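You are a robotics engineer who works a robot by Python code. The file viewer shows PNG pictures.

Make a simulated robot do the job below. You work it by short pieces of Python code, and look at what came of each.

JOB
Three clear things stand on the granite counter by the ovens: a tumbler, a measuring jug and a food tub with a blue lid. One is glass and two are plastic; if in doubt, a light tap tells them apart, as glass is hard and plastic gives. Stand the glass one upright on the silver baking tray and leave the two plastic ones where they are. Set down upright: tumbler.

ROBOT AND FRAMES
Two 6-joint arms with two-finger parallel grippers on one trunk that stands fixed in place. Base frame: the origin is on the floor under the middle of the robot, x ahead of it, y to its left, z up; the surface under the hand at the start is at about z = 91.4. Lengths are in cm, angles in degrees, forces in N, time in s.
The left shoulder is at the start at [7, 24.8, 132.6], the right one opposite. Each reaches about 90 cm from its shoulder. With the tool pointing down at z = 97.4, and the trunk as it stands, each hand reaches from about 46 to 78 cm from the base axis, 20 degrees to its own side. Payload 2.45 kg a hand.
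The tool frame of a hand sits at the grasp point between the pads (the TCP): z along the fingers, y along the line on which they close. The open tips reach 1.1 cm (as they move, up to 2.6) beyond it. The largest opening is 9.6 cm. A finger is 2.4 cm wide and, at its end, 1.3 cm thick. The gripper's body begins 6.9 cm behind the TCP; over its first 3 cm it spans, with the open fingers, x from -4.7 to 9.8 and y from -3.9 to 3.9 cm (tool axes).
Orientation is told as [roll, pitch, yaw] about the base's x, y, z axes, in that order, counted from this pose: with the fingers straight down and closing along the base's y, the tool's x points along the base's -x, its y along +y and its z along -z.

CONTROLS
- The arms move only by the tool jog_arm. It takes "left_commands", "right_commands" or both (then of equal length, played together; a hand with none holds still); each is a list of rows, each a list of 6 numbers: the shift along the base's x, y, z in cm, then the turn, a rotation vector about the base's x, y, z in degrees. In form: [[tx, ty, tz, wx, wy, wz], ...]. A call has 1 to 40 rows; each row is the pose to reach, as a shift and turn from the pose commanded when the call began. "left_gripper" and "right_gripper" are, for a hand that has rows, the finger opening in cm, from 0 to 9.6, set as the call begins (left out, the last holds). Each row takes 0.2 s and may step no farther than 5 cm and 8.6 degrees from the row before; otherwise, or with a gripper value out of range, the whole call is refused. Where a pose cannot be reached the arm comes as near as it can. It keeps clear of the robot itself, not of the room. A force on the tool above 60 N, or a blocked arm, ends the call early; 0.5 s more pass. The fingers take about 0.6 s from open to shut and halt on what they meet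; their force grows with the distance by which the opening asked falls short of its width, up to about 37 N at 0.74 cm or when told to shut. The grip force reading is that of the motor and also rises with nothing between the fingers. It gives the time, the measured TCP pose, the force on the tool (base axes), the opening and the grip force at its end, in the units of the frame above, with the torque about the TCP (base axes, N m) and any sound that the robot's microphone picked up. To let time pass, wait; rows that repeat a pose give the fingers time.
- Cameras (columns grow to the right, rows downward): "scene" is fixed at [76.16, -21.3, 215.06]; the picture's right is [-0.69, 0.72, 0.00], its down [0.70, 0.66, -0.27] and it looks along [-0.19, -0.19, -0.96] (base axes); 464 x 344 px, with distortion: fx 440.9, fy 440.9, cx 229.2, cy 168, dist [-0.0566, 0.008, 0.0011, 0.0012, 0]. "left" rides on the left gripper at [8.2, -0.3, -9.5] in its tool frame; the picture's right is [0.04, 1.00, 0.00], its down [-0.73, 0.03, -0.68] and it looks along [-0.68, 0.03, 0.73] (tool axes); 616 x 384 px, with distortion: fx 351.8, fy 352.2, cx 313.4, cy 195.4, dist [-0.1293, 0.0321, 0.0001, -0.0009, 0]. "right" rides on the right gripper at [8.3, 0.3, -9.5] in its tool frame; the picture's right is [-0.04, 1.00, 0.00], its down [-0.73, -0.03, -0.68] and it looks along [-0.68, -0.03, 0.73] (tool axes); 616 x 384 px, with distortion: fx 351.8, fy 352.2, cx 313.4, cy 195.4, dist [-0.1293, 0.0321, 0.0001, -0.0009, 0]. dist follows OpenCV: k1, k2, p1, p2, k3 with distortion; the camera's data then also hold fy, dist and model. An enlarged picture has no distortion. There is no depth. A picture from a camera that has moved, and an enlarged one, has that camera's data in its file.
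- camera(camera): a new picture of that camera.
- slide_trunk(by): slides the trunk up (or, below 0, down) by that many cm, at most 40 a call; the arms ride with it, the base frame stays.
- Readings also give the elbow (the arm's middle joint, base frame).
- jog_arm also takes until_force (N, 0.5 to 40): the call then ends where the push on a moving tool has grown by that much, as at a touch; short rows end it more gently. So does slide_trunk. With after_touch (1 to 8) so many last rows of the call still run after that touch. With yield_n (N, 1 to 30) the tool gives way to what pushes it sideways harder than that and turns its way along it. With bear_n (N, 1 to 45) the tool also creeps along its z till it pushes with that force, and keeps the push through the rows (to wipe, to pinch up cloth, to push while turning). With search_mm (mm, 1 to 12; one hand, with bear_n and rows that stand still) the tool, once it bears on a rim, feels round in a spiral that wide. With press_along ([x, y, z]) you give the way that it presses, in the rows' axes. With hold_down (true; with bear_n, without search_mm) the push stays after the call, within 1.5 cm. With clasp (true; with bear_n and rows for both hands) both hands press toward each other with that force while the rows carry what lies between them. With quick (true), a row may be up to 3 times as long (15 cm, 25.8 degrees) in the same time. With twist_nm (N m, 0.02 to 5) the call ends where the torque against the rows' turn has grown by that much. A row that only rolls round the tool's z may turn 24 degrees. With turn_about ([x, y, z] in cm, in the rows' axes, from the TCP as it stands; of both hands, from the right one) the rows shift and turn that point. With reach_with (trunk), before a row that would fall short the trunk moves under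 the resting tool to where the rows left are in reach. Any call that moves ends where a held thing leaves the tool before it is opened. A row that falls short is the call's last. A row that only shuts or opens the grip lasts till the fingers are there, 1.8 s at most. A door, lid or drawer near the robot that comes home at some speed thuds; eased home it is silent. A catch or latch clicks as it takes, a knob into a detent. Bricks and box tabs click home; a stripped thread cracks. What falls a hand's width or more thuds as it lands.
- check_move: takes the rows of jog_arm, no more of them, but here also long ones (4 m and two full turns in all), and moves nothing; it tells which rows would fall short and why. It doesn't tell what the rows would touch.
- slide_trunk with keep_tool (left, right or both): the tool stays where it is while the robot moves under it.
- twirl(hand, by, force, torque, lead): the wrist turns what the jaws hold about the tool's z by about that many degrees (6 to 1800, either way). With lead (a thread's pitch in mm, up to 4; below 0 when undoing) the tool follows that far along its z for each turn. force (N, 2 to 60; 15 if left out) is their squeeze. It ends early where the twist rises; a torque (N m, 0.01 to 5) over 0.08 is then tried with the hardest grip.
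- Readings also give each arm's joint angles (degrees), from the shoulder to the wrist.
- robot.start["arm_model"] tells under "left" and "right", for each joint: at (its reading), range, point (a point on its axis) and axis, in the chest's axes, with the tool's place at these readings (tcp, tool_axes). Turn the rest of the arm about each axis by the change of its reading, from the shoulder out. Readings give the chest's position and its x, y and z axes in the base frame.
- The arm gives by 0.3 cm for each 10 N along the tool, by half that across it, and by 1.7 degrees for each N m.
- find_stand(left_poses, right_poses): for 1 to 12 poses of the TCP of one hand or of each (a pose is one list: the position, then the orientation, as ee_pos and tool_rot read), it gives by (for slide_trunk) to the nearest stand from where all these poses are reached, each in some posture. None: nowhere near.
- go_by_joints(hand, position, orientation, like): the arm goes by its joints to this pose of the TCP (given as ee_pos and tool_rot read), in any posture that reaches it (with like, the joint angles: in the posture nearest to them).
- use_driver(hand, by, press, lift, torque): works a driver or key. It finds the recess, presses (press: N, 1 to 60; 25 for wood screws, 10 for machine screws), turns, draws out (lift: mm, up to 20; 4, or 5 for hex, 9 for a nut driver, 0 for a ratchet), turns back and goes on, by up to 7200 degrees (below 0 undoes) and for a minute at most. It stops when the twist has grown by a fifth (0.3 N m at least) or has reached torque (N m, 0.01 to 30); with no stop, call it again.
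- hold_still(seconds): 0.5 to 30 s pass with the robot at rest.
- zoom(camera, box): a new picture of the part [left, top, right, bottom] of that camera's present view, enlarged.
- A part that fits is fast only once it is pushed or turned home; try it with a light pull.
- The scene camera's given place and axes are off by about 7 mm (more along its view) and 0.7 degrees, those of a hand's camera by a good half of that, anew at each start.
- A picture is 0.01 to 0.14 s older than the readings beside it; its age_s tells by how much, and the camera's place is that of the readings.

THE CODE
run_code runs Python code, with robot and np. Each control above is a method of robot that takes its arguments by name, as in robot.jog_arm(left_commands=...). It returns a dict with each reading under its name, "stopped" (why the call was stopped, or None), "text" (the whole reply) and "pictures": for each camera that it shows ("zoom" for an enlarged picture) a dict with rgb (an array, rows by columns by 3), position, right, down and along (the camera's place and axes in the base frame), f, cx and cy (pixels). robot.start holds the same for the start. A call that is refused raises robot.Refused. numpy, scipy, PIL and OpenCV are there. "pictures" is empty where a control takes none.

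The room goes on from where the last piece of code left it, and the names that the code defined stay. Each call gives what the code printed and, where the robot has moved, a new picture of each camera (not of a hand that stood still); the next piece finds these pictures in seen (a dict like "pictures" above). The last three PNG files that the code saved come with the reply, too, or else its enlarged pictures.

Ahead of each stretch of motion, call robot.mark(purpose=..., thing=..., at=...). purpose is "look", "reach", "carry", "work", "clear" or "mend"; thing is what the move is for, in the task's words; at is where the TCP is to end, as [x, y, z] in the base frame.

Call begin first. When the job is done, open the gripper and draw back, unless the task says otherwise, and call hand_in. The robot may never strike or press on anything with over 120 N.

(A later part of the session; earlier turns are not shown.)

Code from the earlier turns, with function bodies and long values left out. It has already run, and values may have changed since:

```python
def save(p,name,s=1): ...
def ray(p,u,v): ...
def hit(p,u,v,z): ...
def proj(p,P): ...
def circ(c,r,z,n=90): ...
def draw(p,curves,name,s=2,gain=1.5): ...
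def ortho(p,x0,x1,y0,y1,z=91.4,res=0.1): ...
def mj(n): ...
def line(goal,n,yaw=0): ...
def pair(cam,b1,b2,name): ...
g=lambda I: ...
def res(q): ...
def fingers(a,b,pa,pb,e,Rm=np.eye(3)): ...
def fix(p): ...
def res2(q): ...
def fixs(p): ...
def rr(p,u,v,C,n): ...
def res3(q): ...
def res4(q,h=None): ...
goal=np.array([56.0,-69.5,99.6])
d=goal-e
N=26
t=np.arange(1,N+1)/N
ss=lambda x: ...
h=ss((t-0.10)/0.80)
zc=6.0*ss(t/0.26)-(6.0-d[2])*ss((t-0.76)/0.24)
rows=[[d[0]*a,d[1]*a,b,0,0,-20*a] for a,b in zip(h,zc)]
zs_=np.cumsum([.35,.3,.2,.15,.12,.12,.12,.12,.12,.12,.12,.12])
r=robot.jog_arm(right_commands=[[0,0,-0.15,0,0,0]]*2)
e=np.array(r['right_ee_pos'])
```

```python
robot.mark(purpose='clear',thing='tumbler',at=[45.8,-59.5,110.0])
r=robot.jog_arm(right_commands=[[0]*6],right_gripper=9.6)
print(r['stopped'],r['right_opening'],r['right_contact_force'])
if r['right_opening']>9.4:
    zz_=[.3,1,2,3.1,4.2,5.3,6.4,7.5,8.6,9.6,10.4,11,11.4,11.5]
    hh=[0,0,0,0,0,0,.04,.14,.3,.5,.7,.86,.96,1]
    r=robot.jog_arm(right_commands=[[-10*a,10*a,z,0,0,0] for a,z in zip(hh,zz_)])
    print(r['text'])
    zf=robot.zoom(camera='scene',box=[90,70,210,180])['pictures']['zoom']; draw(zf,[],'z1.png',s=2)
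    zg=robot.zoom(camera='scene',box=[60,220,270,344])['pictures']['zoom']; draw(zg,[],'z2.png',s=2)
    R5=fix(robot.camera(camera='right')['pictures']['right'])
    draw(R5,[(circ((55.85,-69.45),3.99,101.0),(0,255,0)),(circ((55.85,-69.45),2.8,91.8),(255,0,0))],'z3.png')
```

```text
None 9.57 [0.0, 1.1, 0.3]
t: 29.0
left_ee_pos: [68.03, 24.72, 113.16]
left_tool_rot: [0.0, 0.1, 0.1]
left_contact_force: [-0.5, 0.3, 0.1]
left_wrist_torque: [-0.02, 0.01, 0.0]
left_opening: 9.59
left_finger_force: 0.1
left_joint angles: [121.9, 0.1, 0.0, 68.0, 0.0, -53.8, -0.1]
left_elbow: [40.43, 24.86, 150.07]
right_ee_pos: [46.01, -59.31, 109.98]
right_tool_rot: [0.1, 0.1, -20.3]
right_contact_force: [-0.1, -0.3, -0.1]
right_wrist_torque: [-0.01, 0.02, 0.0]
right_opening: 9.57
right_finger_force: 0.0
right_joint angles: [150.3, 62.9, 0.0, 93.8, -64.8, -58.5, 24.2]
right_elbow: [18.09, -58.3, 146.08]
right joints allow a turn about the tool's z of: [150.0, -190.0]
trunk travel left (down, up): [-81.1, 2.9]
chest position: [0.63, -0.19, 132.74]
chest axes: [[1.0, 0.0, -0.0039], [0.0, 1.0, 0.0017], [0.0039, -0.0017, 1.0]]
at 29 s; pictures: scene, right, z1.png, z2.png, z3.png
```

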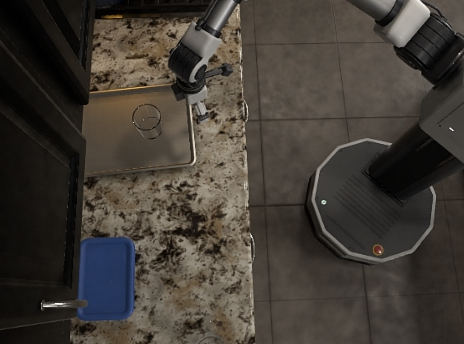

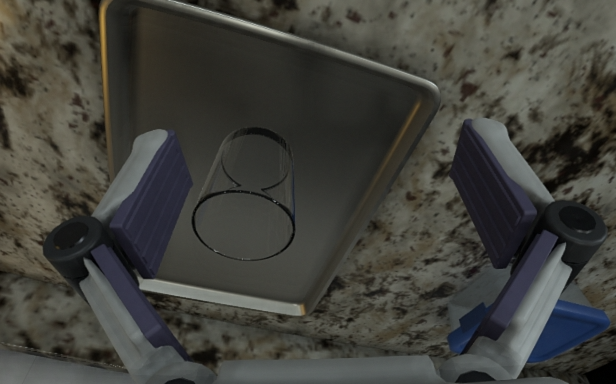

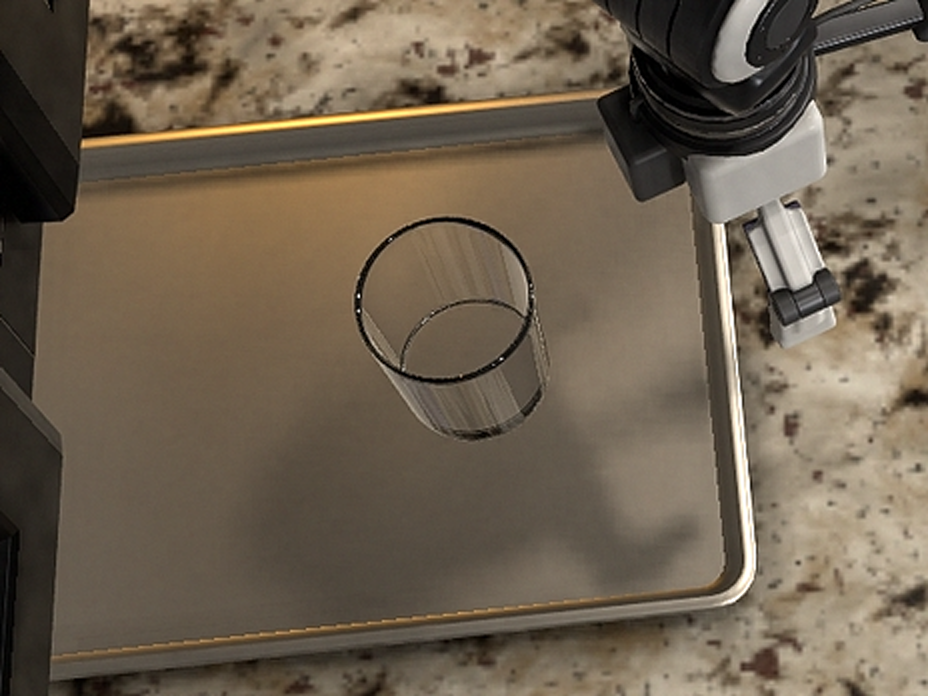

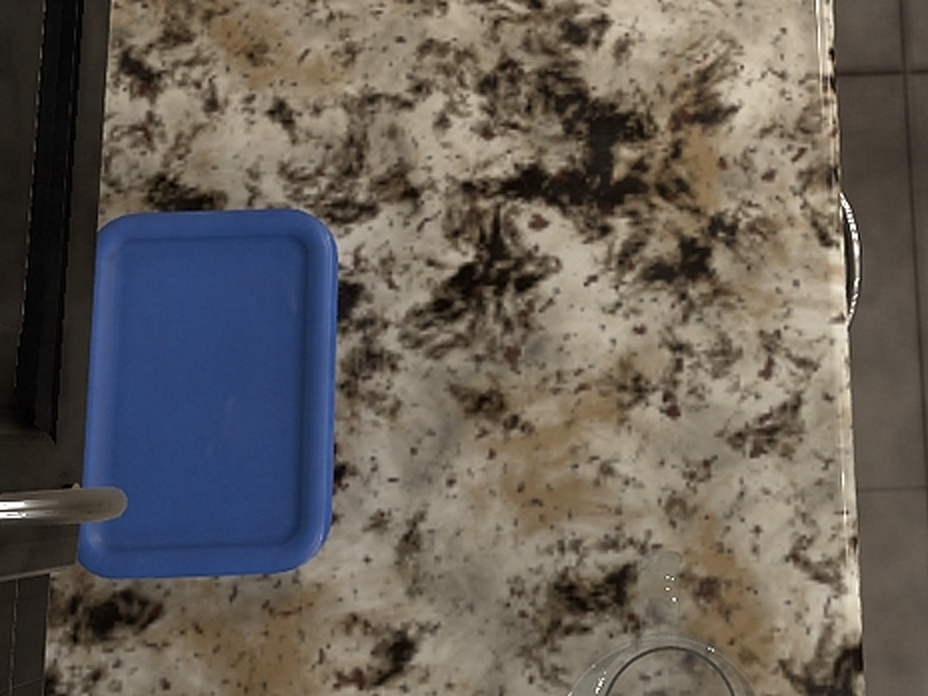

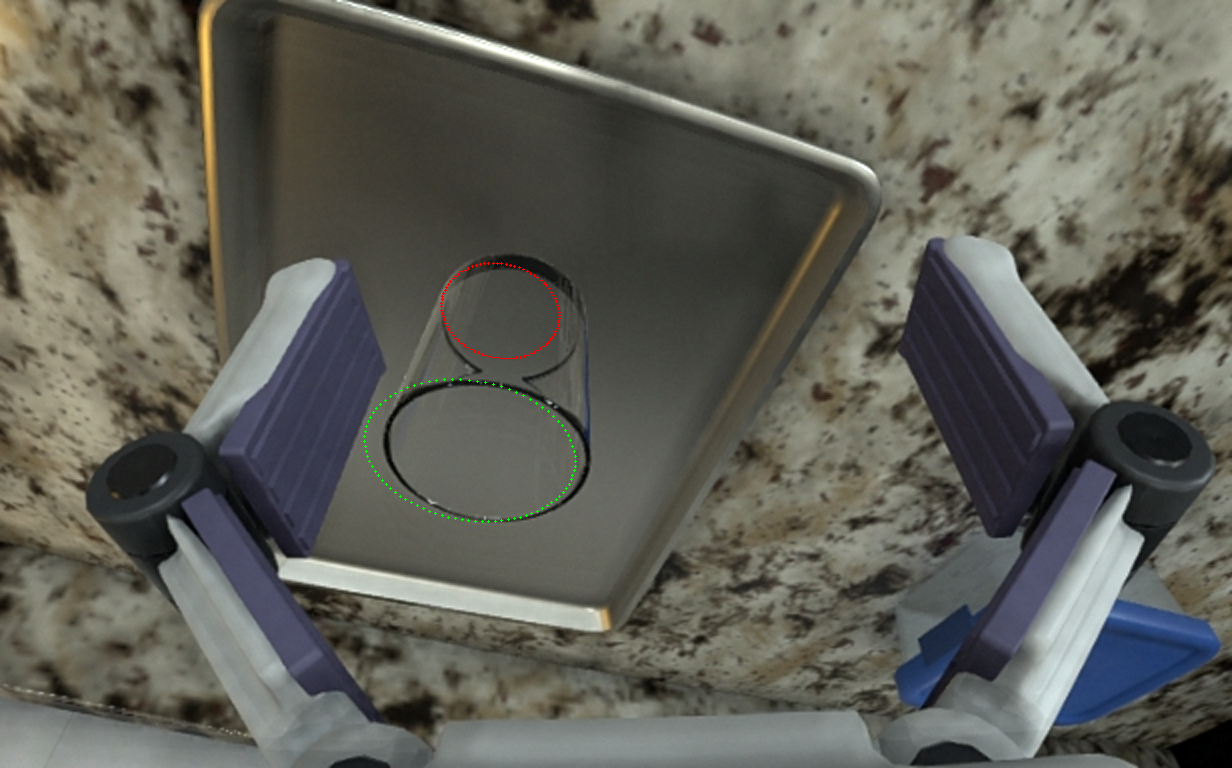

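Request:
hand_in()

```text
Handed in.
```

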